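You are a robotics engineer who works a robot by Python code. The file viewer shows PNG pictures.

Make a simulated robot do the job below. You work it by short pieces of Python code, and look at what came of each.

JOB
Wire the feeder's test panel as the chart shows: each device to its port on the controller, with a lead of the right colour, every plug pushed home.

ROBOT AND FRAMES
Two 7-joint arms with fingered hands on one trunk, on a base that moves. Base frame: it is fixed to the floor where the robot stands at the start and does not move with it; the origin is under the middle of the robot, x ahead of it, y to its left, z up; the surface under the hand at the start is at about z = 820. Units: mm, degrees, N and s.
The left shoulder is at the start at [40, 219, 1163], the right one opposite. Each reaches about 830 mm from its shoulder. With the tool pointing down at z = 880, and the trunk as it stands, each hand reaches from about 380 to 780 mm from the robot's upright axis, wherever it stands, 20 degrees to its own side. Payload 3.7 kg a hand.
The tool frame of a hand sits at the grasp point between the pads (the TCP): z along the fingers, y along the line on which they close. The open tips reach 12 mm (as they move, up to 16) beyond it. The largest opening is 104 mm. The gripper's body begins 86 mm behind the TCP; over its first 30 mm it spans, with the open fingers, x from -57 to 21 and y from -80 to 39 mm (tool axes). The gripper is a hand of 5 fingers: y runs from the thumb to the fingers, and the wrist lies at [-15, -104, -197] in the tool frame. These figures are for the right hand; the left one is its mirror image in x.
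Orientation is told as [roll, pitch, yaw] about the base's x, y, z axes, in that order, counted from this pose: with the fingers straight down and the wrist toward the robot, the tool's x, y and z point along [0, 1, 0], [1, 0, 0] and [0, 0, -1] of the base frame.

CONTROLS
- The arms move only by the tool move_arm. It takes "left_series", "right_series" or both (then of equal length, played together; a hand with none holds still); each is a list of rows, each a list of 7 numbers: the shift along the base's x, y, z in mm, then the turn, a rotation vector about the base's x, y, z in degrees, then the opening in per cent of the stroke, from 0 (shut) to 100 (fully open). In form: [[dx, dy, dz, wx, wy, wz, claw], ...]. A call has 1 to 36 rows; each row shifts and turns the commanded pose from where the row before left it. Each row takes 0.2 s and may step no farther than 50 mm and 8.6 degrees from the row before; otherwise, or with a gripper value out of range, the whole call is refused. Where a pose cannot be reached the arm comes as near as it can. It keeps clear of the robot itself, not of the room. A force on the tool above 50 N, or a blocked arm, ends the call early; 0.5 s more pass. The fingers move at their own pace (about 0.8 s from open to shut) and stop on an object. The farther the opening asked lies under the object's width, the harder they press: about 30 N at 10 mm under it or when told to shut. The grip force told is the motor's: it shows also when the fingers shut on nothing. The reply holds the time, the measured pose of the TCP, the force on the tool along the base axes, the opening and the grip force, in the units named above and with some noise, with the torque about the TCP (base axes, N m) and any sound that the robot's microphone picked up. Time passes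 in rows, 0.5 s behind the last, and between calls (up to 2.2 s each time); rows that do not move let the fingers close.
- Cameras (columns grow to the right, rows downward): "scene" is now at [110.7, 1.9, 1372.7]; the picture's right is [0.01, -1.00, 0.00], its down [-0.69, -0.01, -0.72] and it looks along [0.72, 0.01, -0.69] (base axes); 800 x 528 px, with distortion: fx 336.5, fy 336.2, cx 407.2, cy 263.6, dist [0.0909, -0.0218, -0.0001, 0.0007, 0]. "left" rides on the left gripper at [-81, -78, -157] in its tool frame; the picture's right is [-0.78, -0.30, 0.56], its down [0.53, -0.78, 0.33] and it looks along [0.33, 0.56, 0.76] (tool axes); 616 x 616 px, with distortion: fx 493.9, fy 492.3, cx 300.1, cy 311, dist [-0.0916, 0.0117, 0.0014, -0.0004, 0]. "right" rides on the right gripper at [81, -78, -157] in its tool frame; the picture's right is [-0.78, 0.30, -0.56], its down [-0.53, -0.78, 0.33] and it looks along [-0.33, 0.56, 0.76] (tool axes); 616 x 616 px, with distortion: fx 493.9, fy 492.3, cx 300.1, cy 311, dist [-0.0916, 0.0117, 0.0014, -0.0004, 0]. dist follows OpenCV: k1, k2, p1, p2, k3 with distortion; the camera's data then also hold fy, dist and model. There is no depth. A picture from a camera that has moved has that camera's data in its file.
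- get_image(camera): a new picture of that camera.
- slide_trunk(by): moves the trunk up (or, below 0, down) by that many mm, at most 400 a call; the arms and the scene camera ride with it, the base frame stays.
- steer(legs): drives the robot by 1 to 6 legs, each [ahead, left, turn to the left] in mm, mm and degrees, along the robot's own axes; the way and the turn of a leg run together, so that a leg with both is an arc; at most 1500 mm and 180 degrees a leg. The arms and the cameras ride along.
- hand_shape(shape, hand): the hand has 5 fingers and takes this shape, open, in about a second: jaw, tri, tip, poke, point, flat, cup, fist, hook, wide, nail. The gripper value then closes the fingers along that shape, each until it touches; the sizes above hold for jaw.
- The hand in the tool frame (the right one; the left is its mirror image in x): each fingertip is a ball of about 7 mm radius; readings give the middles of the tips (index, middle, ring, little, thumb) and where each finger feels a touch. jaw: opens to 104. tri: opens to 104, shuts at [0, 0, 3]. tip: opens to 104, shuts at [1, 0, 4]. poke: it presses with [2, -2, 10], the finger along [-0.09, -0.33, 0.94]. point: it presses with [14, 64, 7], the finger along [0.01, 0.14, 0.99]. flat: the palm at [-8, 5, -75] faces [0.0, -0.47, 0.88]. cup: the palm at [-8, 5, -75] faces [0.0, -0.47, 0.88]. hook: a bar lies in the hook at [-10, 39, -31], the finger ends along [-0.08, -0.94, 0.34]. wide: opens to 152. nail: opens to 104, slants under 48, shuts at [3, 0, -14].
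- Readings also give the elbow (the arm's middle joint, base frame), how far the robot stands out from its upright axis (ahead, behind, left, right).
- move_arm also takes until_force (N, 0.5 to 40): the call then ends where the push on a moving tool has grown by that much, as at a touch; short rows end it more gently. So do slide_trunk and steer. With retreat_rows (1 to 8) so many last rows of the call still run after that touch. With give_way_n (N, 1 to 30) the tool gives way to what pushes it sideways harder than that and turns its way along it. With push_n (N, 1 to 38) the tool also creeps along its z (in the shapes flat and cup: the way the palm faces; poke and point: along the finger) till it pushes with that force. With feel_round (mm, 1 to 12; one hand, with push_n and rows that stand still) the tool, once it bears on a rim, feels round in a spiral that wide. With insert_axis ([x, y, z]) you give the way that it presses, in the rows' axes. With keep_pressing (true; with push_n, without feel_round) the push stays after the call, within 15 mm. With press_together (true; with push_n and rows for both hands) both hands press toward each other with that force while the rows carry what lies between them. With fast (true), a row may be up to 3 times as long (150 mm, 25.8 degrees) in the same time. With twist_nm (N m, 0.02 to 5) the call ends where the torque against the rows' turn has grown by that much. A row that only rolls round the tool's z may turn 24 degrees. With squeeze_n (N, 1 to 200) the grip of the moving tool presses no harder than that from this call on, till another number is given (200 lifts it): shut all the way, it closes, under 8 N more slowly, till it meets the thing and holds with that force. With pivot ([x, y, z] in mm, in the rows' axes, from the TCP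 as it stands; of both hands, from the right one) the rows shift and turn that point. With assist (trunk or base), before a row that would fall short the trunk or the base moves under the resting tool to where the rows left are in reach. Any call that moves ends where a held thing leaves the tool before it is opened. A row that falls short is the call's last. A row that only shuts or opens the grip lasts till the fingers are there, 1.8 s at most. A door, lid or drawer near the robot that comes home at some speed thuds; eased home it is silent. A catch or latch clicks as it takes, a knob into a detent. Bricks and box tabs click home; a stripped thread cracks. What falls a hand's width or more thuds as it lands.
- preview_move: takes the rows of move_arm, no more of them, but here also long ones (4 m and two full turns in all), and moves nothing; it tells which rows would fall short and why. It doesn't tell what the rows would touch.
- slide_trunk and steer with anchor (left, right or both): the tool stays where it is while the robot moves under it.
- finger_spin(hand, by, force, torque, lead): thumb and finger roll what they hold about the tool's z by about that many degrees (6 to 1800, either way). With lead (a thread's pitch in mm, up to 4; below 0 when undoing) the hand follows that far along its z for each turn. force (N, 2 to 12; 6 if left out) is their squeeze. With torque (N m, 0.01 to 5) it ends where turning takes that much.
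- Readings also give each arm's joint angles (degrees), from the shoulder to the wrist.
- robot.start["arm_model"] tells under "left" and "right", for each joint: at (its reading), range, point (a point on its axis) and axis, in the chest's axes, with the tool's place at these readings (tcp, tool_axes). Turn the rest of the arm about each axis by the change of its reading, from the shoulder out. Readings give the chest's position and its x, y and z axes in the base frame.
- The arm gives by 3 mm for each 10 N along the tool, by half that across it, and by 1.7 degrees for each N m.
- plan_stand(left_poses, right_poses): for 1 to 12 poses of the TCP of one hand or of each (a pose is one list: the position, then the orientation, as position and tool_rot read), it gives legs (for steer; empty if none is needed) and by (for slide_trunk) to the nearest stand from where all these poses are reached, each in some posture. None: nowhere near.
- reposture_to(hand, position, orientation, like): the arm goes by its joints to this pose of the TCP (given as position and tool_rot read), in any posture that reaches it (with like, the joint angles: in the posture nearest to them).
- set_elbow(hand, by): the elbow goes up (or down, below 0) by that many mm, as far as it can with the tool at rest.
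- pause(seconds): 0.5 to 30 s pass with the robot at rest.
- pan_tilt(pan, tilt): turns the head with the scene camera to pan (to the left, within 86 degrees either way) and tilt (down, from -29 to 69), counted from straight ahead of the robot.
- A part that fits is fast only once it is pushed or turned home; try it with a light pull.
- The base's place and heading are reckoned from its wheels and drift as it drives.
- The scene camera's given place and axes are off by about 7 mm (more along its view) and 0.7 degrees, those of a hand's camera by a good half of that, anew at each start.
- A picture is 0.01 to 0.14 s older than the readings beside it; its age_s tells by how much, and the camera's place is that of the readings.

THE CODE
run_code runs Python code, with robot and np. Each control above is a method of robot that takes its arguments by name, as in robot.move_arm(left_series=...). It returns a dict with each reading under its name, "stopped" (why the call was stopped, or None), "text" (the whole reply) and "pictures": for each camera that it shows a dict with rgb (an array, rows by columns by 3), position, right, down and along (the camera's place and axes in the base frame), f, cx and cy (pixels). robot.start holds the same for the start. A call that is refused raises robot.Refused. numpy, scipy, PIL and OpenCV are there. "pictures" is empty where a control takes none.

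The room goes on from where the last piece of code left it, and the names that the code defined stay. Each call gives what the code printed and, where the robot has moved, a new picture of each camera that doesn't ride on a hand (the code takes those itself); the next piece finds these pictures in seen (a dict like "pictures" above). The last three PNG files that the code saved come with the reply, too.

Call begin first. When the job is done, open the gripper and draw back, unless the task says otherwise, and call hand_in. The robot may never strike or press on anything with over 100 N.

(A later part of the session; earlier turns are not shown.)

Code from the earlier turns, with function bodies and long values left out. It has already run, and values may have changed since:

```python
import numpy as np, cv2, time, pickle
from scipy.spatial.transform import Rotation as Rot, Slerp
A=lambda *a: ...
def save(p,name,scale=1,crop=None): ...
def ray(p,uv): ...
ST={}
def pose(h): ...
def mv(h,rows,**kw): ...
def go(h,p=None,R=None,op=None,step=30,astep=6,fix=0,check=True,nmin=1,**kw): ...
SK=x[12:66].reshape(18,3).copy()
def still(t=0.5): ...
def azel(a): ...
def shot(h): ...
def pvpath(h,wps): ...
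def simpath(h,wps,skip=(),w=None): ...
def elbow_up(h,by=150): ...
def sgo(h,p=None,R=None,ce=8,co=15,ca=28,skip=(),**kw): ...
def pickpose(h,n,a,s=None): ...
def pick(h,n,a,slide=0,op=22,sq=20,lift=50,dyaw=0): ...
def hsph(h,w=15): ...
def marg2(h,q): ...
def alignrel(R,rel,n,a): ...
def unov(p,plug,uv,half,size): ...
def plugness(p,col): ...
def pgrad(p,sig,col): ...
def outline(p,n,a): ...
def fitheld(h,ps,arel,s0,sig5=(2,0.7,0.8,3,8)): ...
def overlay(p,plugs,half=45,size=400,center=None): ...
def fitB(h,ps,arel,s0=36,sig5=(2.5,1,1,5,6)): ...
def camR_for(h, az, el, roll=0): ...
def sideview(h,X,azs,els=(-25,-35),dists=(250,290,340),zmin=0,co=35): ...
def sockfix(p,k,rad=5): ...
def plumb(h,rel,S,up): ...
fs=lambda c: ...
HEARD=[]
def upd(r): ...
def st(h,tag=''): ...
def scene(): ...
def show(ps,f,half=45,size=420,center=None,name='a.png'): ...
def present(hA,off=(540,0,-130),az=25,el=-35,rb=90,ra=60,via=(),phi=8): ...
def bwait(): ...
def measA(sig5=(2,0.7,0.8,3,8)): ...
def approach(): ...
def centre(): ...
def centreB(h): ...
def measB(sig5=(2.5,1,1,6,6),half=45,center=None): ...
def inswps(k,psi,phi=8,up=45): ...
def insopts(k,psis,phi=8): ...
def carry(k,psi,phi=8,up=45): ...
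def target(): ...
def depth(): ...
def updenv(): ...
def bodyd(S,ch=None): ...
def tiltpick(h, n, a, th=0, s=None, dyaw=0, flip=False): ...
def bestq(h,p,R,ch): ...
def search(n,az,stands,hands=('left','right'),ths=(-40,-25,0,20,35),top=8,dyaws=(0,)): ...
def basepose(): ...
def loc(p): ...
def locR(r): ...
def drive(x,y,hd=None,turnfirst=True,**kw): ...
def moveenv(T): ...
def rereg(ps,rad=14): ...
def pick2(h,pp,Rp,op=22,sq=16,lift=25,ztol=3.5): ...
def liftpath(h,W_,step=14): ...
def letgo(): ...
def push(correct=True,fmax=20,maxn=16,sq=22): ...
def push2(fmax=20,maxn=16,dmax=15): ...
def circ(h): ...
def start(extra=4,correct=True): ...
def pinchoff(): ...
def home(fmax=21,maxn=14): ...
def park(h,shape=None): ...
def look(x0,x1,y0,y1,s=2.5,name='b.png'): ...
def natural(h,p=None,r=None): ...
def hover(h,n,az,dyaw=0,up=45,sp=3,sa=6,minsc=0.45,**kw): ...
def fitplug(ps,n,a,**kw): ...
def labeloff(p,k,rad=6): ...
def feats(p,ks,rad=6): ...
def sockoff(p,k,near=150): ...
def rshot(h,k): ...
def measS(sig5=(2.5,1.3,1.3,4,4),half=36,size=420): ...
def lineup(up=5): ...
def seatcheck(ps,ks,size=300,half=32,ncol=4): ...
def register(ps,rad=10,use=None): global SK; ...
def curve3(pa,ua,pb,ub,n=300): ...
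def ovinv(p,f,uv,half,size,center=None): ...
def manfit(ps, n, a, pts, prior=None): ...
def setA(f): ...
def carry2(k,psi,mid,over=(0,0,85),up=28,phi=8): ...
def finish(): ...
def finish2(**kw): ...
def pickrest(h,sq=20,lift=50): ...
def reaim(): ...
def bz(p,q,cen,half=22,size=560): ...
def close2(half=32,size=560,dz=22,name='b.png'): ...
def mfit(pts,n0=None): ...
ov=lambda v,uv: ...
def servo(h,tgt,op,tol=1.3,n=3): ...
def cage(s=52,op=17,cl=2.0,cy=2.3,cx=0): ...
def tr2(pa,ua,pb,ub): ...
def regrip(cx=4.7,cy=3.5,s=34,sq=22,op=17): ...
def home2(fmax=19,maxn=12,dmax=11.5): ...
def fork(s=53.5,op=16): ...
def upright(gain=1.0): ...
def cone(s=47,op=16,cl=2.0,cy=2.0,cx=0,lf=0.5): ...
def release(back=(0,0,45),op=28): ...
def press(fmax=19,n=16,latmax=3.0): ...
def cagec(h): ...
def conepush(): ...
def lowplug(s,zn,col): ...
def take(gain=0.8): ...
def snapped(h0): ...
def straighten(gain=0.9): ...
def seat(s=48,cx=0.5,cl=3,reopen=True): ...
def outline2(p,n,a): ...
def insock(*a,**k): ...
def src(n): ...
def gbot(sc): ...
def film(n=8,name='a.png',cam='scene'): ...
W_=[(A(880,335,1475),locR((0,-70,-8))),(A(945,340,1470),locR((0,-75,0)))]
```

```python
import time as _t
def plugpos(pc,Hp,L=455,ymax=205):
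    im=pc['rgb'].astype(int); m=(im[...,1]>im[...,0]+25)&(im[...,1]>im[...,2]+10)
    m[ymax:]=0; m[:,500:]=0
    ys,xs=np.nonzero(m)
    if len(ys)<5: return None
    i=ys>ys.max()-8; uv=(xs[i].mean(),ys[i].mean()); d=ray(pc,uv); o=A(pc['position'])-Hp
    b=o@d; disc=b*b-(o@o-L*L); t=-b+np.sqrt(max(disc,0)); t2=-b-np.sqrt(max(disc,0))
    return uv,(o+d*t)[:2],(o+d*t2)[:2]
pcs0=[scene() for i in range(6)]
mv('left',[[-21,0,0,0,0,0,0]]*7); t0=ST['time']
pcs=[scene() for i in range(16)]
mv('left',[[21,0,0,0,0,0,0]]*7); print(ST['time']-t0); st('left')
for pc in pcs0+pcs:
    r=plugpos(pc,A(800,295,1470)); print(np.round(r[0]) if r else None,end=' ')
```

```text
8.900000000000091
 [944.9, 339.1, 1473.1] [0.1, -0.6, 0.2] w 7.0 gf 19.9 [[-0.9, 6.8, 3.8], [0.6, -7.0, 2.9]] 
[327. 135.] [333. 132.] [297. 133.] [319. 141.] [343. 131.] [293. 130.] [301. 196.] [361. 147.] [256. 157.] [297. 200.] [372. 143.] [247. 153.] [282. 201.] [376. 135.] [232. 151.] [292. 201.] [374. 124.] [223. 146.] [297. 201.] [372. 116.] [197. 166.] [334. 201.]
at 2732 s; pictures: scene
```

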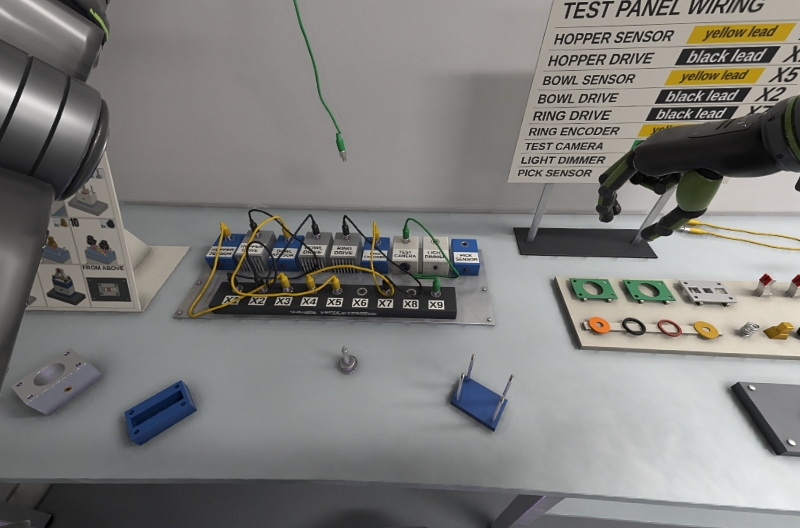

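```python
upd(robot.hand_shape(shape='fist',hand='right'))
Rr=locR((0,-58,62)); W_=[(A(548,108,1035),Rr)]
print(pvpath('right',W_),simpath('right',W_))
sgo('right',*W_[0]); st('right'); print(ST['right_fingertips'],ST['right_elbow'])
Wl=[(A(570,195,1465),locR((0,-58,-27)))]; print(pvpath('left',Wl),simpath('left',Wl))
st('left')
```

```text
ok ((np.float64(85.4603240548607), 'posts'), (np.float64(114.23234279034503), 'posts'), np.float64(283.3024334758243))
 [549.3, 109.6, 1036.4] [-1.1, -0.6, 0.3] w 95.9 gf 0.0 [] 
[[6.5, -4.8, -58.1], [-10.0, -6.4, -57.2], [-24.6, -9.5, -61.6], [-36.7, -9.7, -66.4], [19.9, 18.2, -19.0]] [281.8, -328.2, 1025.0]
ok ((np.float64(73.4792985095171), 'wall'), (np.float64(280.6944786567848), 'cab'), np.float64(268.1243321195927))
 [945.4, 340.6, 1473.8] [0.1, -0.2, -0.4] w 6.8 gf 20.2 [[-1.6, 6.8, 3.7], [-2.1, -7.2, 3.2]]
at 2740 s; pictures: scene
```

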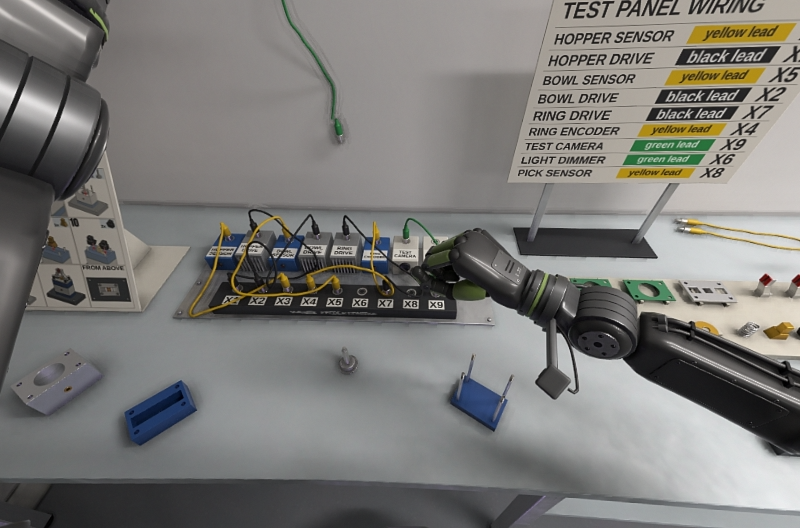

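```python
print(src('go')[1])
p,R=pose('left'); pt,Rt=A(570,185,1462),locR((0,-58,-27))
w=np.degrees(Rot.from_matrix(Rt@R.T).as_rotvec()); d=pt-p
mv('left',[[*(d/14),*(w/14),0]]*14); st('left'); film(12); st('right')
```

```text
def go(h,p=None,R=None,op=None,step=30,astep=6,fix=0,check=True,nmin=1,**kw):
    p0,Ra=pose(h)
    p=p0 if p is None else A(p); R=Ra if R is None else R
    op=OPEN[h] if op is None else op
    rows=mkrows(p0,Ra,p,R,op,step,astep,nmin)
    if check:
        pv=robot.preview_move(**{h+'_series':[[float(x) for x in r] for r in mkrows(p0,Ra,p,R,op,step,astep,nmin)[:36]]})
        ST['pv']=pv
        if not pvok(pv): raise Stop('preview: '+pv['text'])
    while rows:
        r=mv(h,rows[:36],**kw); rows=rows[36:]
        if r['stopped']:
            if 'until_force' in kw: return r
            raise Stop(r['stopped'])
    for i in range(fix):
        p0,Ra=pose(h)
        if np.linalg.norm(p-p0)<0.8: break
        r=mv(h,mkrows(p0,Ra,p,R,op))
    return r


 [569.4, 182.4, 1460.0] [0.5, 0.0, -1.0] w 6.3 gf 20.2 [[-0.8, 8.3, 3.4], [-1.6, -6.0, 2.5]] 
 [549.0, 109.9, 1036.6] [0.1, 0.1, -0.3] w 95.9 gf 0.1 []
at 2752 s; pictures: scene, a.png
```

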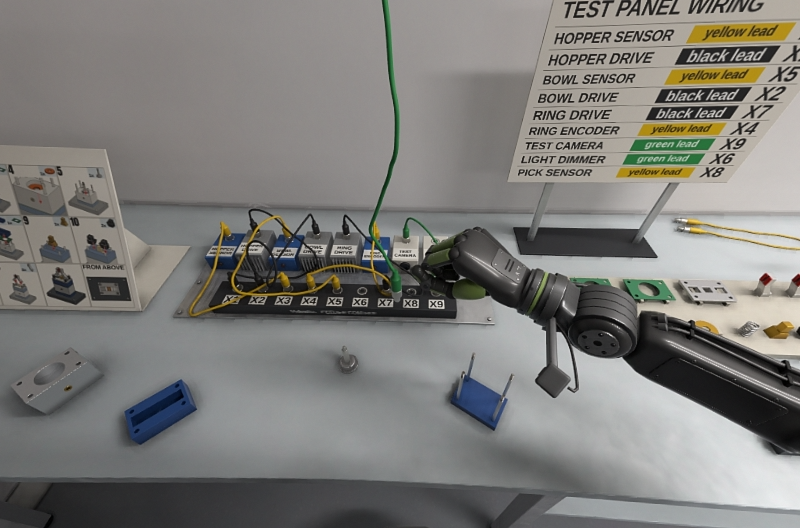

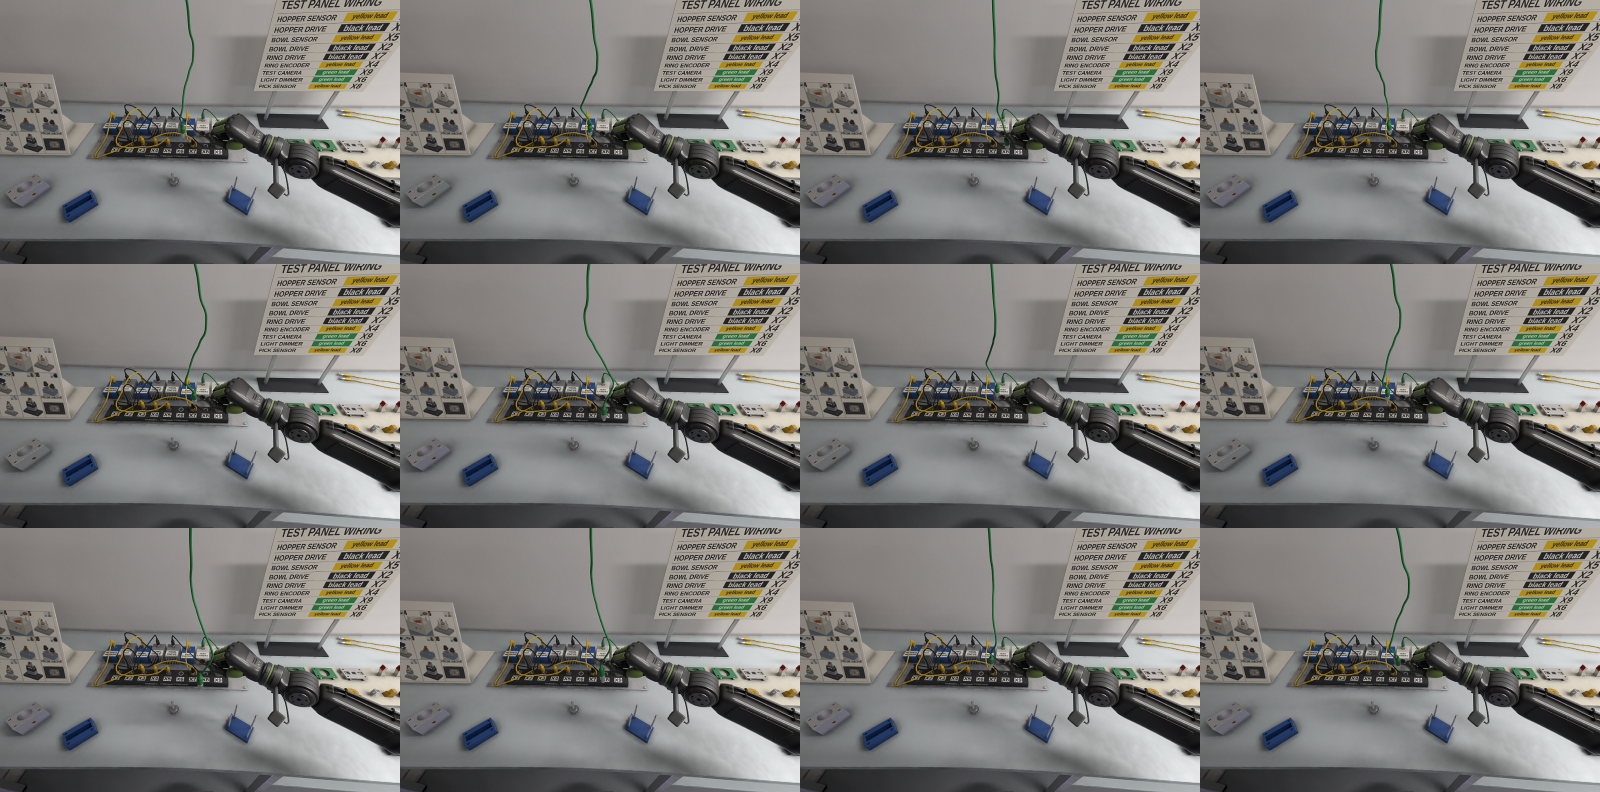

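```python
mv('left',[[0,-1,-30,0,0,0,0]]*6+[[2,2,-12,0,0,0,0]]*3); st('left'); still(1); print(HEARD[-2:])
```

```text
[576.6, 183.7, 1244.9] [-0.4, -0.3, -0.3] w 6.7 gf 19.9 [[-1.3, 6.7, 4.4], [-2.3, -7.4, 2.7]] 
[(2457.7, 'snap'), (2571.0, 'snap')]
at 2759 s; pictures: scene
```

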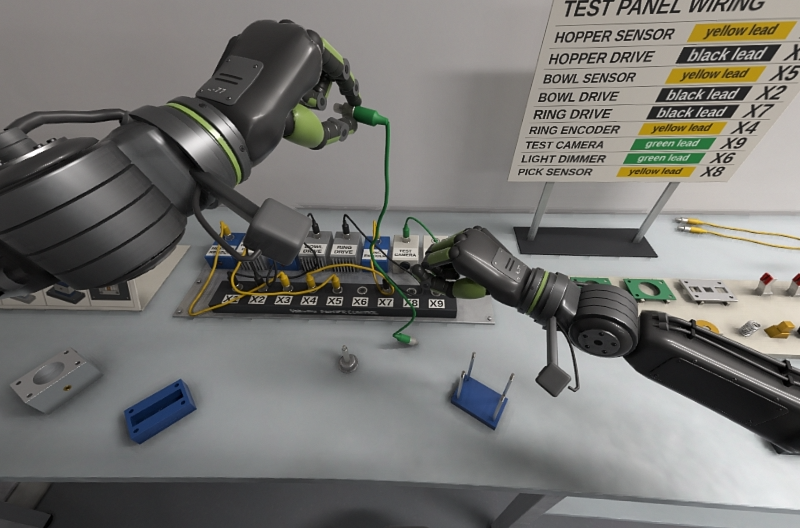

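```python
p,R=pose('right'); sgo('right',p+A(-10,-90,30),R)
park('right','tri')
sc0=scene(); save(sc0['rgb'],'b.png')
present('left')
```

```text
Traceback (most recent call last):
  File "code359", line 2, in <module>
    park('right','tri')
    ~~~~^^^^^^^^^^^^^^^
Stop: preview 8 rows: short: row 7, 8 (row 7: joint 3, 7 at its end (1 is at the shoulder); short by 19.0 mm and 8.0 degrees; another posture of the a
at 2763 s; pictures: scene
```

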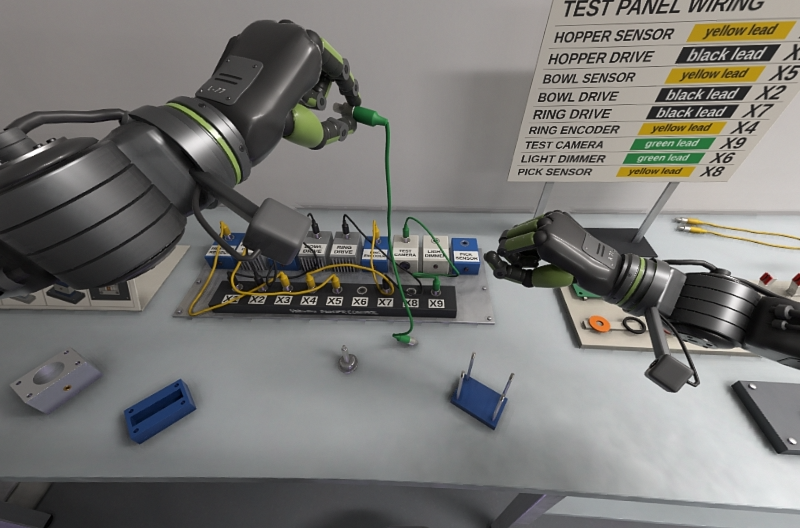

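```python
print(ST['right_joint angles'],ST['right_elbow'],pose('right')[0]); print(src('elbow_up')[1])
pk=(loc((430,-270,1120)),locR((-8,-5,40)))
for W_ in ([(pose('right')[0]+A(0,0,40),locR((-8,-25,50))),pk],[(pose('right')[0]+A(60,-60,40),locR((-8,-30,40))),pk],[(A(600,-60,1100),locR((0,-45,30))),pk]):
    print(pvpath('right',W_),simpath('right',W_))
```

```text
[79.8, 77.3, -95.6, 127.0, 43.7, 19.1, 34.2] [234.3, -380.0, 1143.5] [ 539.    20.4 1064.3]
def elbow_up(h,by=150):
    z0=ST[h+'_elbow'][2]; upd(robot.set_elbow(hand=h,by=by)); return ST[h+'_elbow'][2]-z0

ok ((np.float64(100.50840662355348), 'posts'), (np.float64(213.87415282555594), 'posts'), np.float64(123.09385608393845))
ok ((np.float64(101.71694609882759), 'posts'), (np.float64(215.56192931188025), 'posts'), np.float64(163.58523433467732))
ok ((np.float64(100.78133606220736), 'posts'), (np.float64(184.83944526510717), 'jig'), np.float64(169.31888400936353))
at 2763 s; pictures: scene
```

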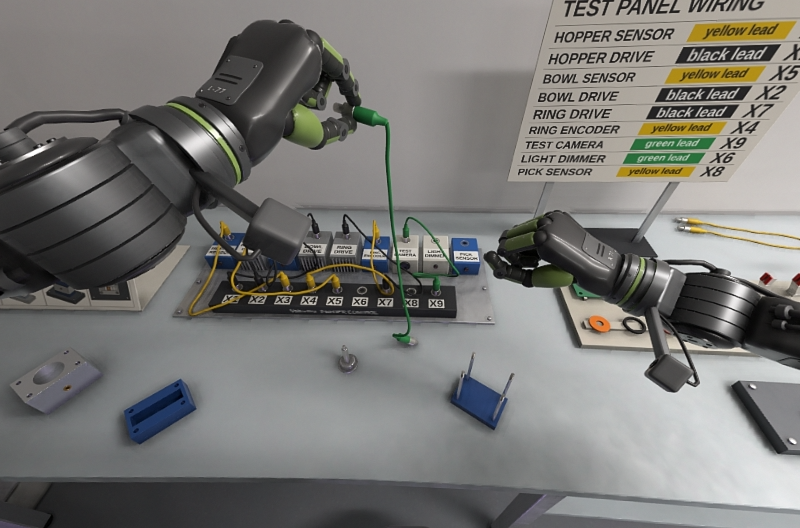

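```python
sgo('right',pose('right')[0]+A(60,-60,40),locR((-8,-30,40)))
park('right','tri')
sc0=scene(); save(sc0['rgb'],'b.png')
present('left')
```

```text
inA [17.41  0.1   1.11] [ 0.99 -0.01 -0.15] 0.58 off [-0.99  0.41 -0.64] inB [65.04 -0.4  41.24] [-0.26  0.09  0.96]
at 2778 s; pictures: scene, b.png, a.png
```

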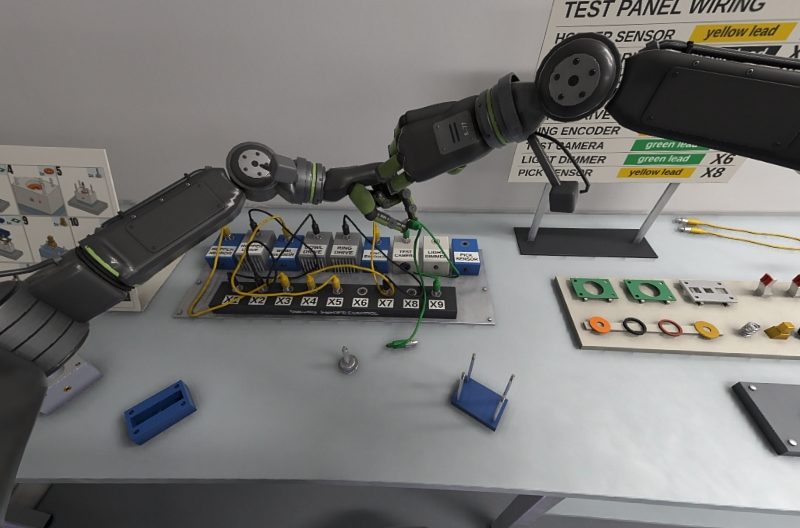

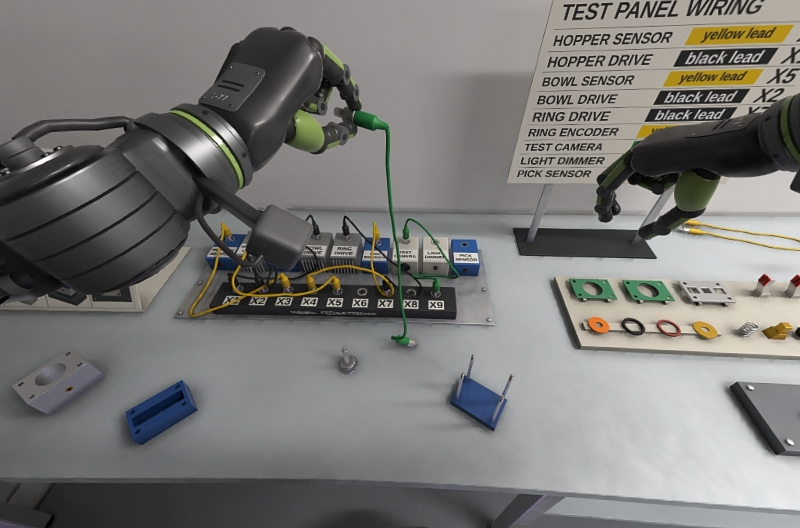

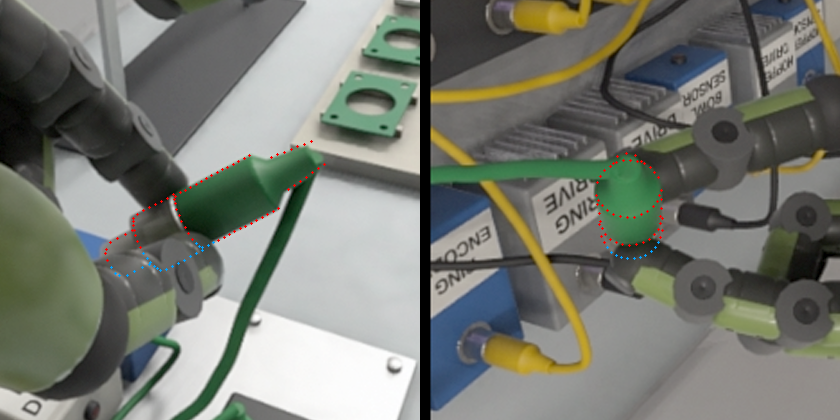

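```python
approach()
```

```text
inA [17.7   0.08  0.47] [ 0.98 -0.01 -0.17] 0.51 off [ 0.34 -0.38 -1.09] inB [ 2.65 -0.84  4.78] [-0.17  0.02  0.99]
at 2782 s; pictures: scene, a.png
```

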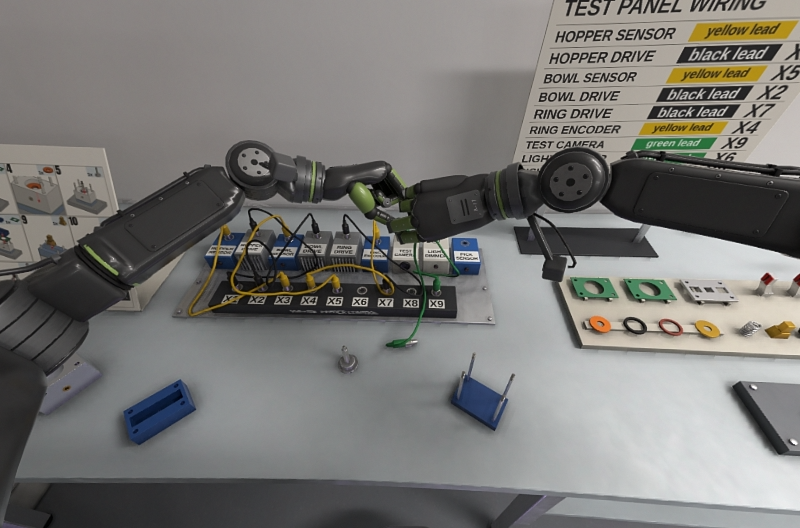

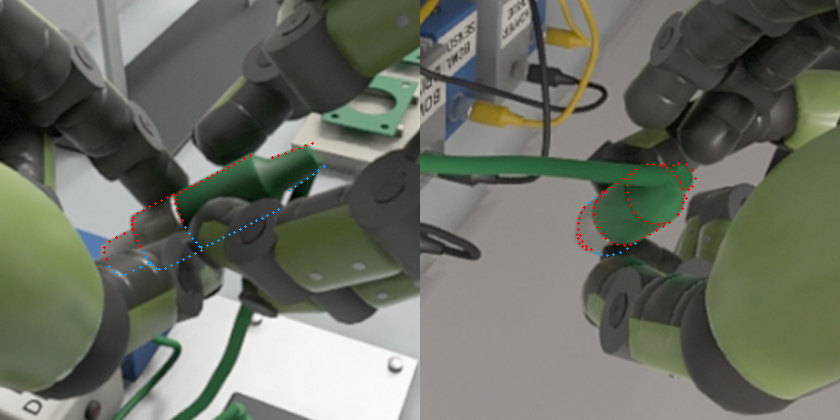

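```python
take()
insopts(7,[-30,-20,-10,0,10,20,30,40])
```

```text
2.5% [635.6, 112.3, 1049.9] [0.87, -0.93, 0.08] w 7.7 gf 15.8 [[7.2, 6.6, 0.4], [-4.6, 7.8, 6.4], [-1.6, -4.7, 3.0]] 
    [[8.8, 10.9, 3.0], [-9.6, 11.6, 2.5], [0.8, -10.5, 2.2]]
alone [635.4, 112.5, 1050.0] [0.4, -0.4, -0.8] w 5.7 gf 9.6 [[7.5, 8.6, 3.2], [-5.3, 8.6, 3.6], [-0.7, -3.2, 3.1]] 
    [[9.3, 9.0, 3.0], [-10.2, 12.1, 4.6], [-0.5, -8.5, 1.5]]
inB [-3.35 -1.73 40.1 ] [-0.06 -0.13  0.99] 0.54 off [1.02 0.15 0.54]
-30 hand 41 plug6 arm 144 plug17 other 32 ok
-20 hand 45 plug6 arm 146 plug17 other 41 ok
-10 hand 44 plug6 arm 149 plug17 other 57 ok
0 hand 43 plug6 arm 132 chart other 76 ok
10 hand 40 plug6 arm 127 chart other 96 ok
20 hand 38 plug6 arm 130 chart other 98 ok
30 hand 36 plug6 arm 135 chart other 98 ok
40 hand 34 plug6 arm 119 chart other 100 ok
at 2791 s; pictures: scene, a.png
```

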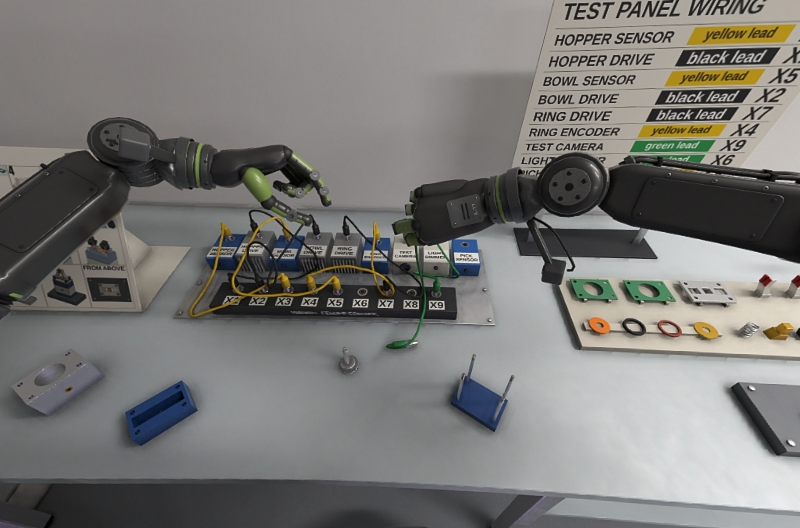

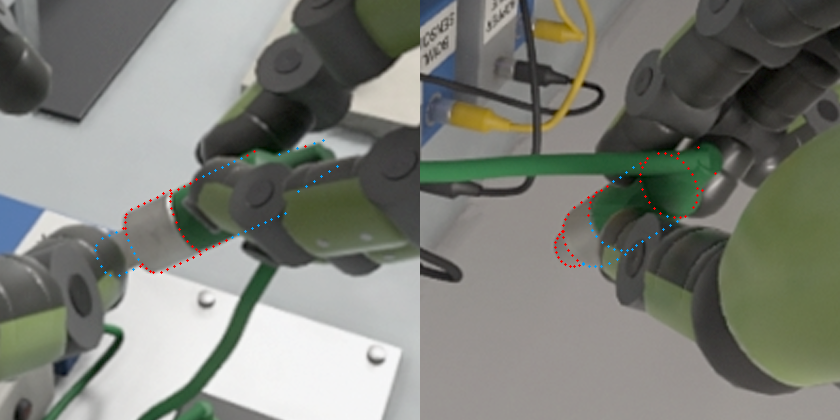

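```python
carry2(7,10,(700,85,1060),over=(5,0,100),up=65)
sideview('left',SK[7]+A(0,0,40),[-40,-55,-25,-70],els=(-25,-35),zmin=965,dists=(290,340,400))
measS(half=65,size=480)
```

```text
ok ((np.float64(64.43849273406272), 'plug6'), (np.float64(162.49324474672596), 'chart'), np.float64(99.10396675347532))
 [795.3, 50.5, 976.9] [-0.7, -0.3, 0.4] w 5.6 gf 9.9 [[6.5, 7.9, 2.6], [-5.4, 8.8, 3.9], [-0.6, -1.9, 2.9]] 
view 340 -40 -25 0
reg [ 0.18 -1.63] 4 [-0.76  0.59] 2 inB [-0.13 -0.75 39.91] [-0.03 -0.15  0.99] 0.48 nose-sock [ 0.11 -0.16 66.35] axis [-0.02  0.03 -1.  ]
at 2805 s; pictures: scene, a.png
```

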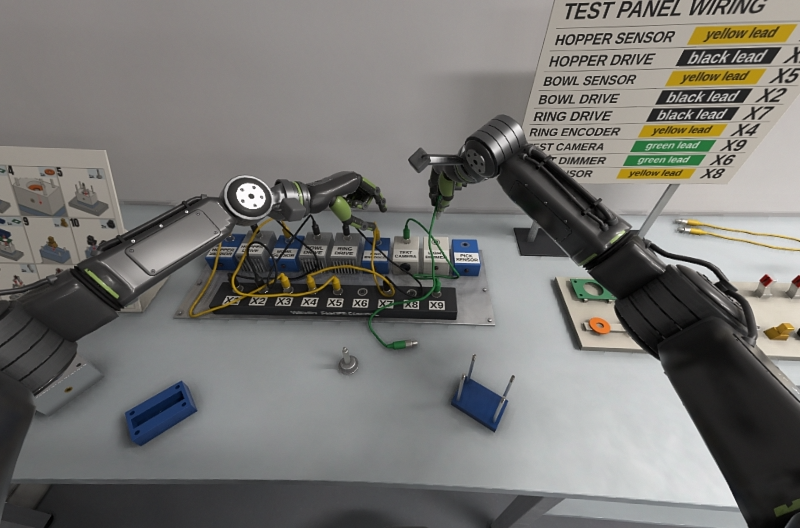

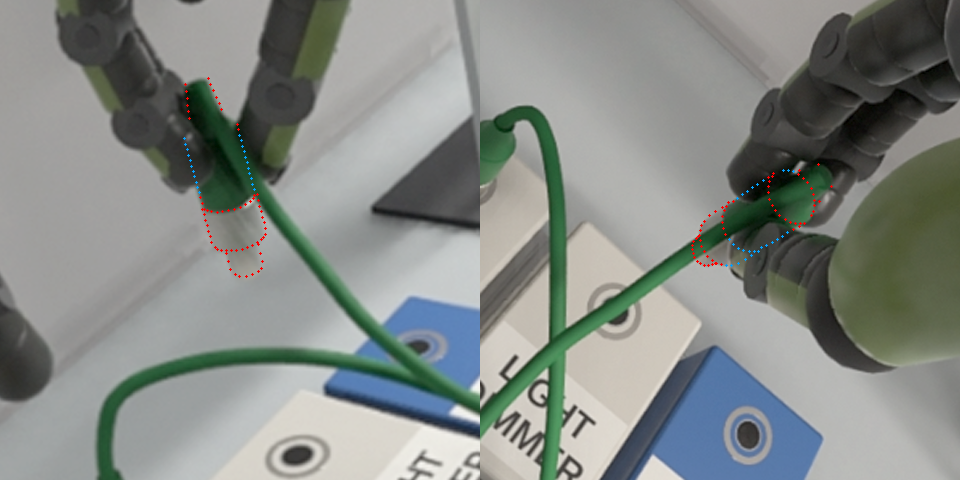

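```python
lineup(up=20)
```

```text
reg [ 0.08 -1.61] 6 [-0.28 -0.07] 2 inB [-0.85 -0.96 39.12] [-0.03 -0.16  0.99] 0.48 nose-sock [ 0.49  0.97 21.33] axis [-0.01  0.01 -1.  ]
 [795.5, 52.3, 931.5] [0.01, -0.45, 0.04] w 5.6 gf 9.5 [[7.4, 7.8, 3.7], [-5.4, 9.5, 3.6], [-1.1, -1.7, 2.4]]
at 2808 s; pictures: scene, a.png
```

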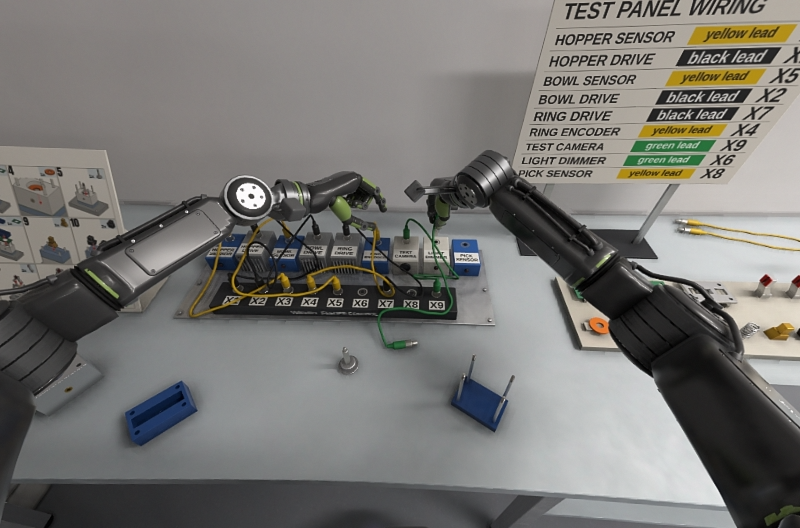

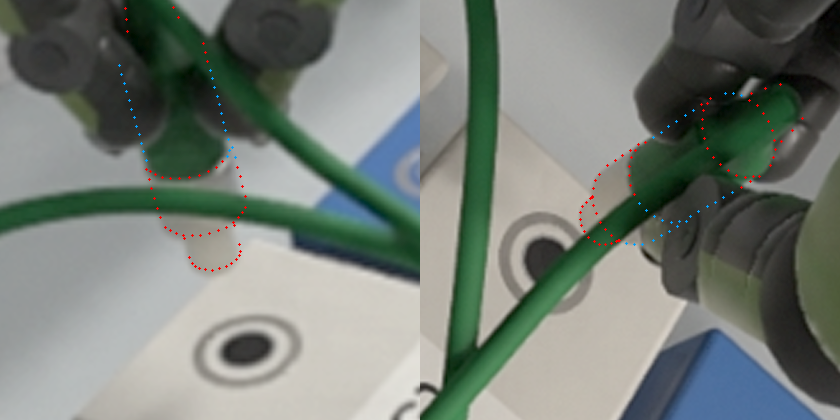

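```python
lineup()
```

```text
reg [ 0.01 -1.66] 4 [ 2.18 -1.55] 2 inB [-1.82  0.63 38.48] [-0.04 -0.14  0.99] 0.45 nose-sock [-0.4   0.35  4.26] axis [ 0.02 -0.02 -1.  ]
 [794.9, 51.3, 913.5] [-0.09, -0.1, -0.28] w 5.6 gf 10.1 [[7.5, 8.2, 2.6], [-5.6, 8.9, 5.0], [0.1, -2.2, 3.5]]
at 2810 s; pictures: scene, a.png
```

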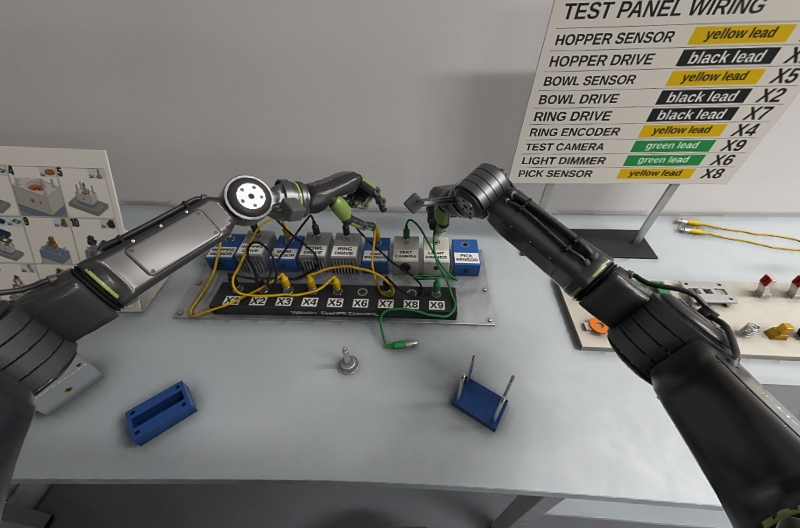

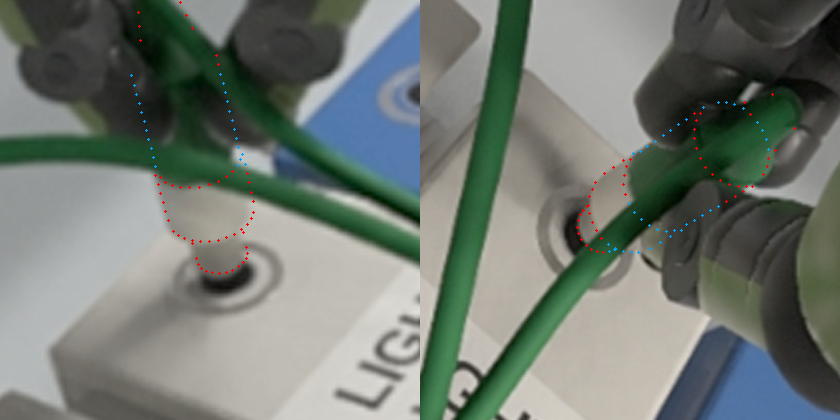

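```python
start(extra=2,correct=False)
```

```text
0.0:[0.3, -0.3, 1.4] 1.8:[-0.0, -0.9, 3.2] 2.7:[0.1, -0.4, 4.2] 3.7:[-0.5, -0.2, 5.5] 3.8:[-0.8, -0.1, 7.1] 5.6:[-1.0, -0.1, 8.0]
 [795.4, 50.2, 903.6] [-0.99, -0.08, 7.95] w 5.8 gf 9.9 [[7.0, 8.5, 2.5], [-5.3, 8.9, 4.2], [-1.4, -2.7, 3.3]] 
in socket: depth 4.6 axis [ 0. -0. -1.] 0.54 4 2
at 2816 s; pictures: scene, a.png
```

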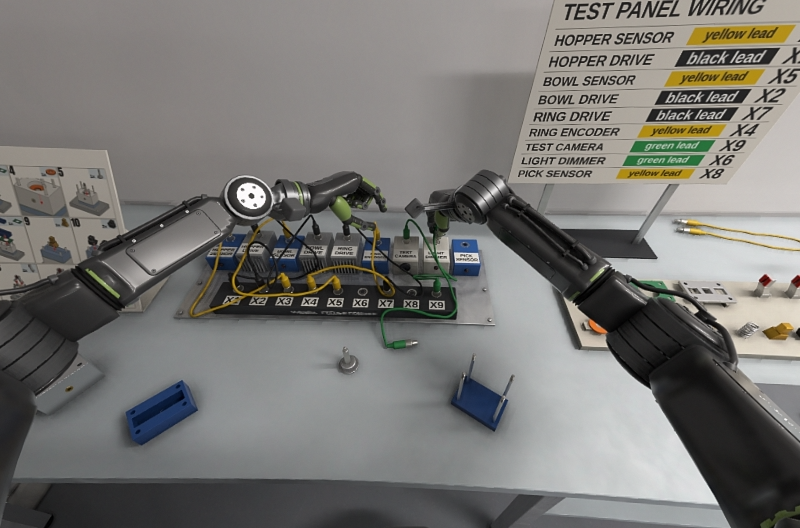

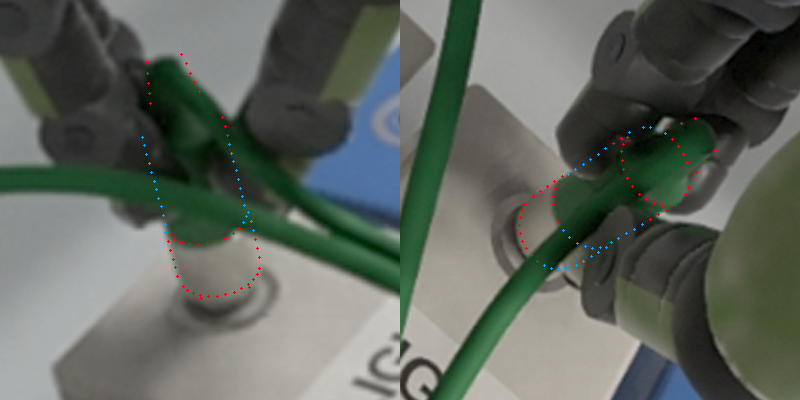

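```python
print(seat())
```

```text
in socket: depth 5.0 axis [-0.    0.02 -1.  ] 0.58 3 1
placed [798.9, 51.5, 916.1] [0.5, 0.1, 0.1] w 16.8 gf 0.0 [] 
   tgt [798.42  52.6  917.42]
10% [797.5, 52.8, 917.8] [-0.98, 0.0, 0.33] w 11.0 gf 4.2 [[5.3, 8.5, 7.4], [-5.0, 7.1, 9.8], [0.3, -3.2, 5.4]] 
    [[7.7, 11.3, 3.8], [-9.7, 11.1, 2.0], [1.9, -8.4, 2.1]]
6% [797.4, 52.7, 917.8] [-1.17, -0.09, 1.54] w 9.9 gf 4.4 [[6.4, 7.9, 5.6], [-5.2, 7.4, 8.8], [-0.2, -2.4, 5.6]] 
    [[7.7, 11.3, 3.8], [-9.7, 11.1, 2.0], [1.9, -8.4, 2.1]]
3% [797.3, 52.7, 918.0] [-1.07, 0.01, 1.99] w 8.2 gf 12.0 [[5.3, 7.5, 5.4], [-4.9, 8.0, 10.3], [0.8, -3.2, 5.1]] 
    [[8.5, 10.5, 4.2], [-9.7, 11.1, 2.0], [0.6, -7.3, 1.9]]
in socket: depth 4.5 axis [-0.1   0.01 -0.99] 0.57 4 2
moved [-4.2  0.3  0. ] [795.3, 51.6, 919.1] [0.38, -0.87, 5.17] w 4.3 gf 5.2 [[3.7, 6.2, 3.9], [-4.9, 7.4, 10.8], [-0.1, -3.3, 7.4]] 
  >> heard snap
919.2:[-0.6, 0.0, 6.4] 918.8:[-0.7, -0.4, 9.3] 917.5:[-0.9, -0.4, 10.8] 914.7:[-0.8, -0.5, 8.9] 914.5:[-0.2, -0.4, 10.7] 913.7:[-1.5, -0.7, 12.5] 913.6:[-1.0, -1.8, 14.8]
 [795.8, 51.9, 913.6] [-0.97, -1.81, 14.83] w 3.7 gf 1.4 [[4.9, 6.2, 6.0], [-4.0, 8.2, 11.1], [0.2, -3.9, 6.7]] 
SNAP
True
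at 2834 s; pictures: scene, a.png, b.png
```

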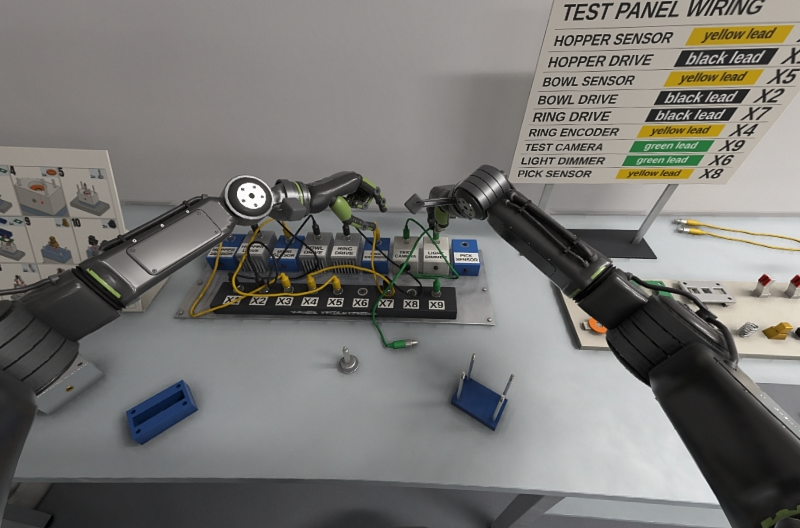

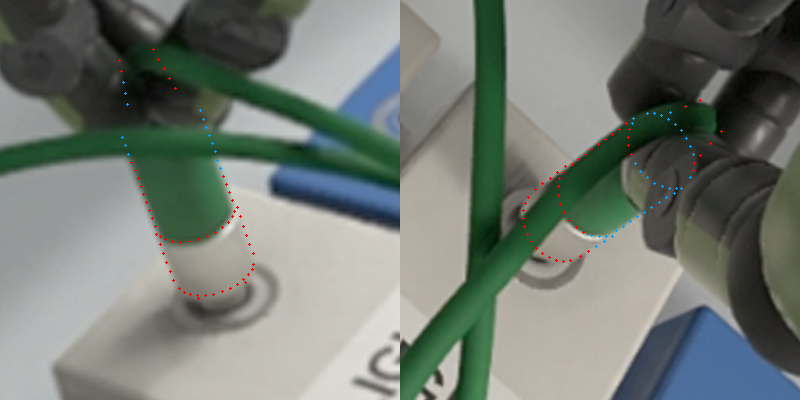

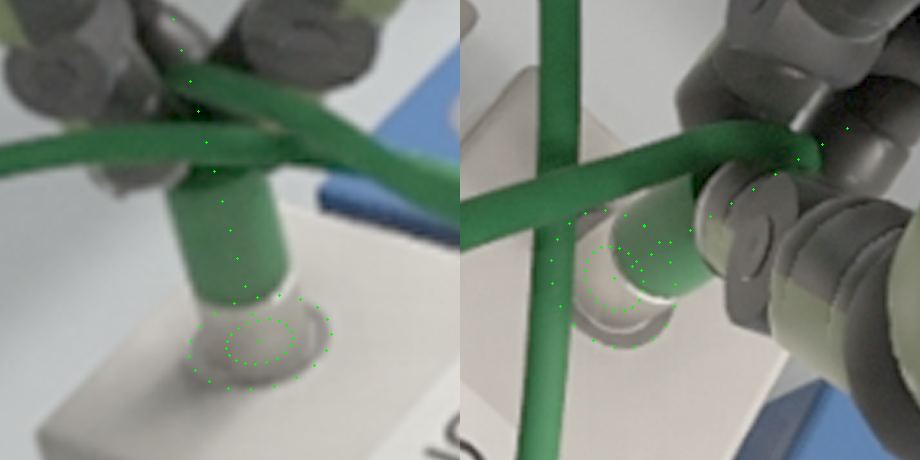

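```python
release(back=(0,-10,55),op=24)
p,R=pose('right'); go('right',p+A(-20,-5,50),step=12)
p,R=pose('left'); go('left',p+A(-10,10,50),step=12)
park('right'); park('left')
sc=look(480,720,-20,320,s=2.5)
```

```text
away [793.7, 42.3, 962.7] [0.2, 0.3, 0.1] w 25.9 gf 0.1 [] 
in socket: depth 8.8 axis [ 0.03 -0.02 -1.  ] 0.58 4 2
at 2851 s; pictures: scene, a.png, b.png
```

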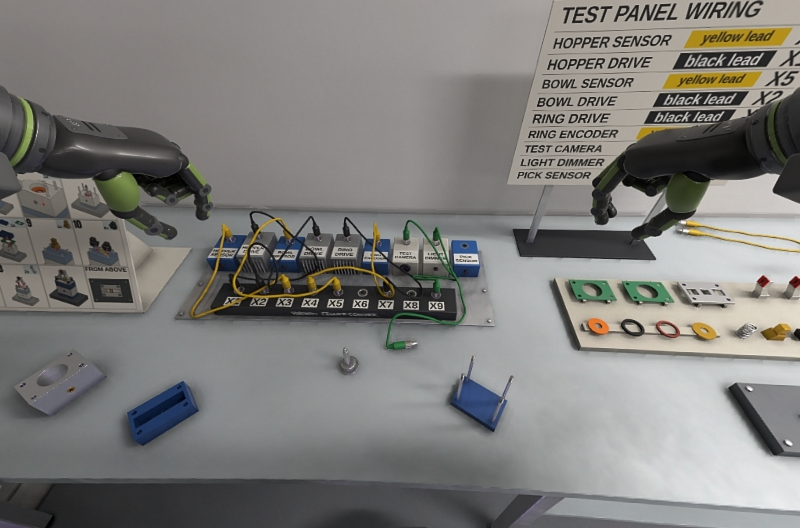

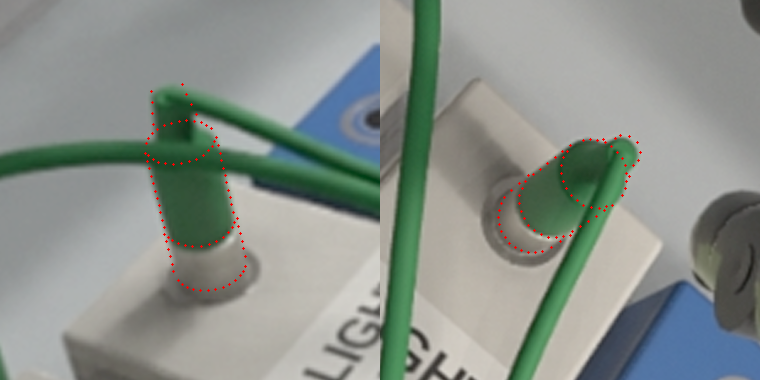

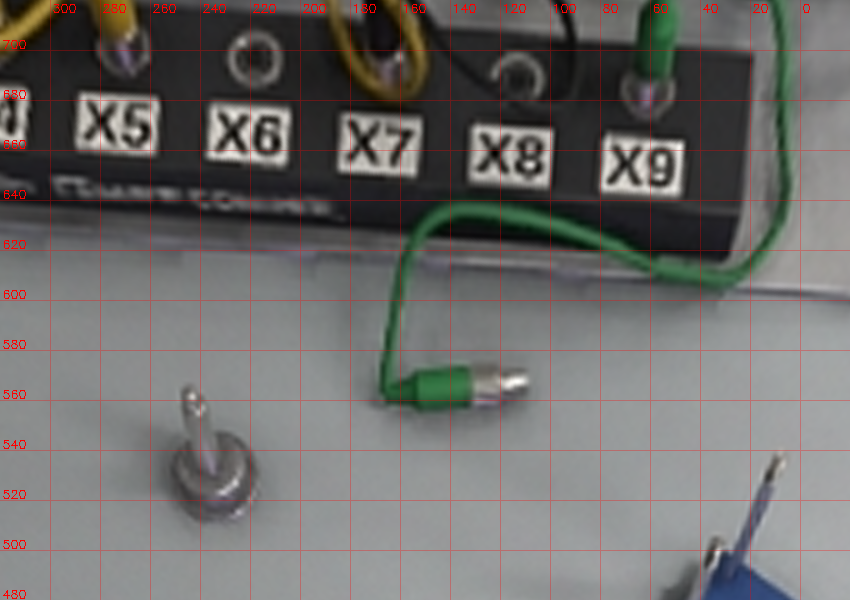

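```python
park('right','tip'); park('left','tri')
PL=hover('right',(567,109),-85)
pp,Rp=pickpose('right',*PL); print(simpath('right',[(pp,Rp)],skip=('table',)),ST['right_elbow'])
```

```text
plug [568.15 109.36 827.5 ] [-84.   0.] 0.64
((np.float64(17.276306553592867), 'ctrl'), (np.float64(44.32139966526418), 'posts'), np.float64(183.30213563456)) [416.5, -178.8, 1015.5]
at 2863 s; pictures: scene, h.png
```

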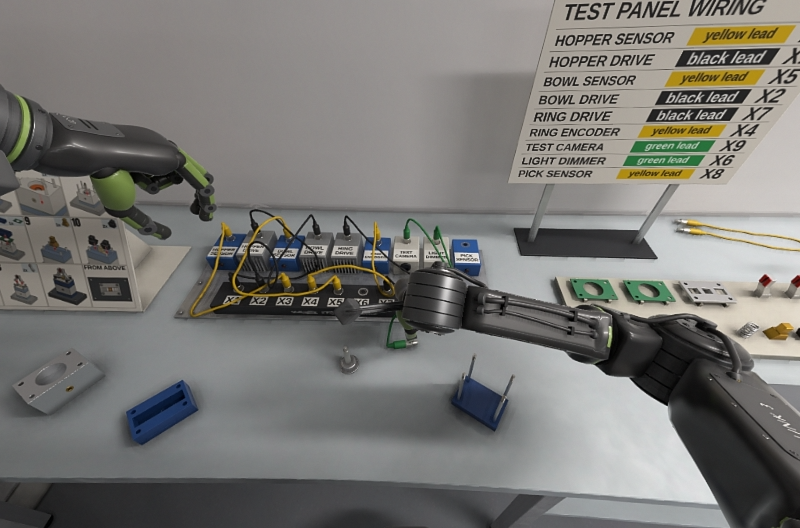

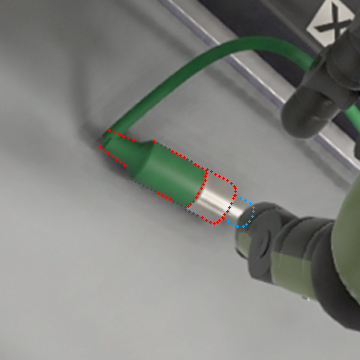

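```python
print(elbow_up('right',120))
PL=hover('right',PL[0][:2],azel(PL[1])[0])
pp,Rp=pickpose('right',*PL); print(simpath('right',[(pp,Rp)],skip=('table',)),ST['right_elbow'])
pick('right',*PL,sq=20)
p=shot('right'); save(p['rgb'],'a.png')
```

```text
116.70000000000005
plug [565.87 110.71 827.5 ] [-84.4   0. ] 0.62
((np.float64(19.476061394395792), 'ctrl'), (np.float64(73.18549093576986), 'posts'), np.float64(184.97456410489275)) [454.6, -187.8, 1126.7]
touch True 832.8 [[3.2, 19.5, 12.7], None, None, None, None]
right p [565.9, 131.3, 832.9] rot [0.2, 0.6, 5.7] F [1.1, 0.4, 2.2] w 3.7 gf 19.9 q [80, 21, -104, 112, 36, -77, 94] stop None
[[1.6, 6.6, 5.5], None, None, None, [-0.4, -7.4, 4.4]]
right p [566.5, 130.6, 881.9] rot [0.2, 0.7, 5.8] F [-1.5, 0.1, 0.4] w 3.4 gf 20.4 q [84, 22, -100, 115, 43, -80, 92] stop None
[[0.6, 6.8, 4.4], None, None, None, [0.2, -8.3, 5.3]]
at 2873 s; pictures: scene, h.png, a.png
```

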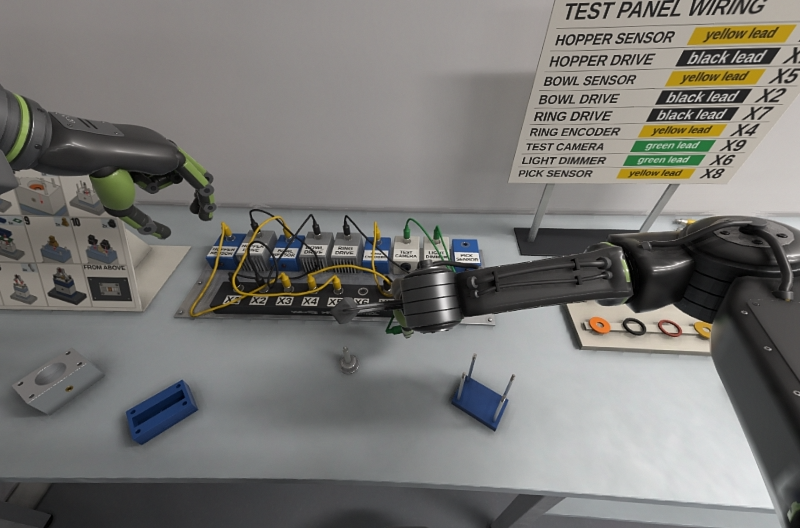

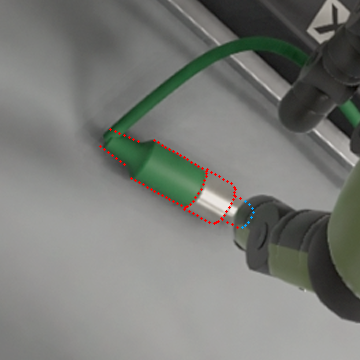

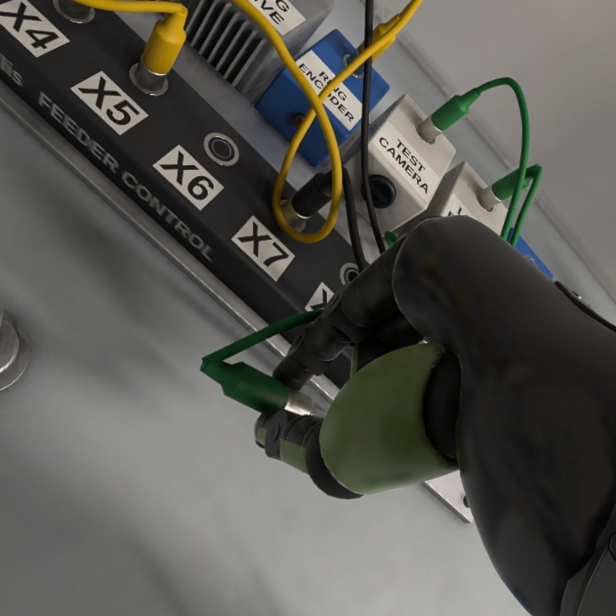

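```python
present('right'); st('right')
```

```text
inA [-21.01  -0.21   3.59] [-1.    0.04 -0.02] 0.44 off [ 0.38  0.36 -0.51] inB [-63.     2.82  47.8 ] [ 0.18 -0.03  0.98]
 [655.8, 129.2, 1041.6] [0.03, 0.1, -0.13] w 3.4 gf 19.1 [[1.2, 5.9, 4.2], [-0.2, -8.0, 3.8]]
at 2881 s; pictures: scene, a.png
```

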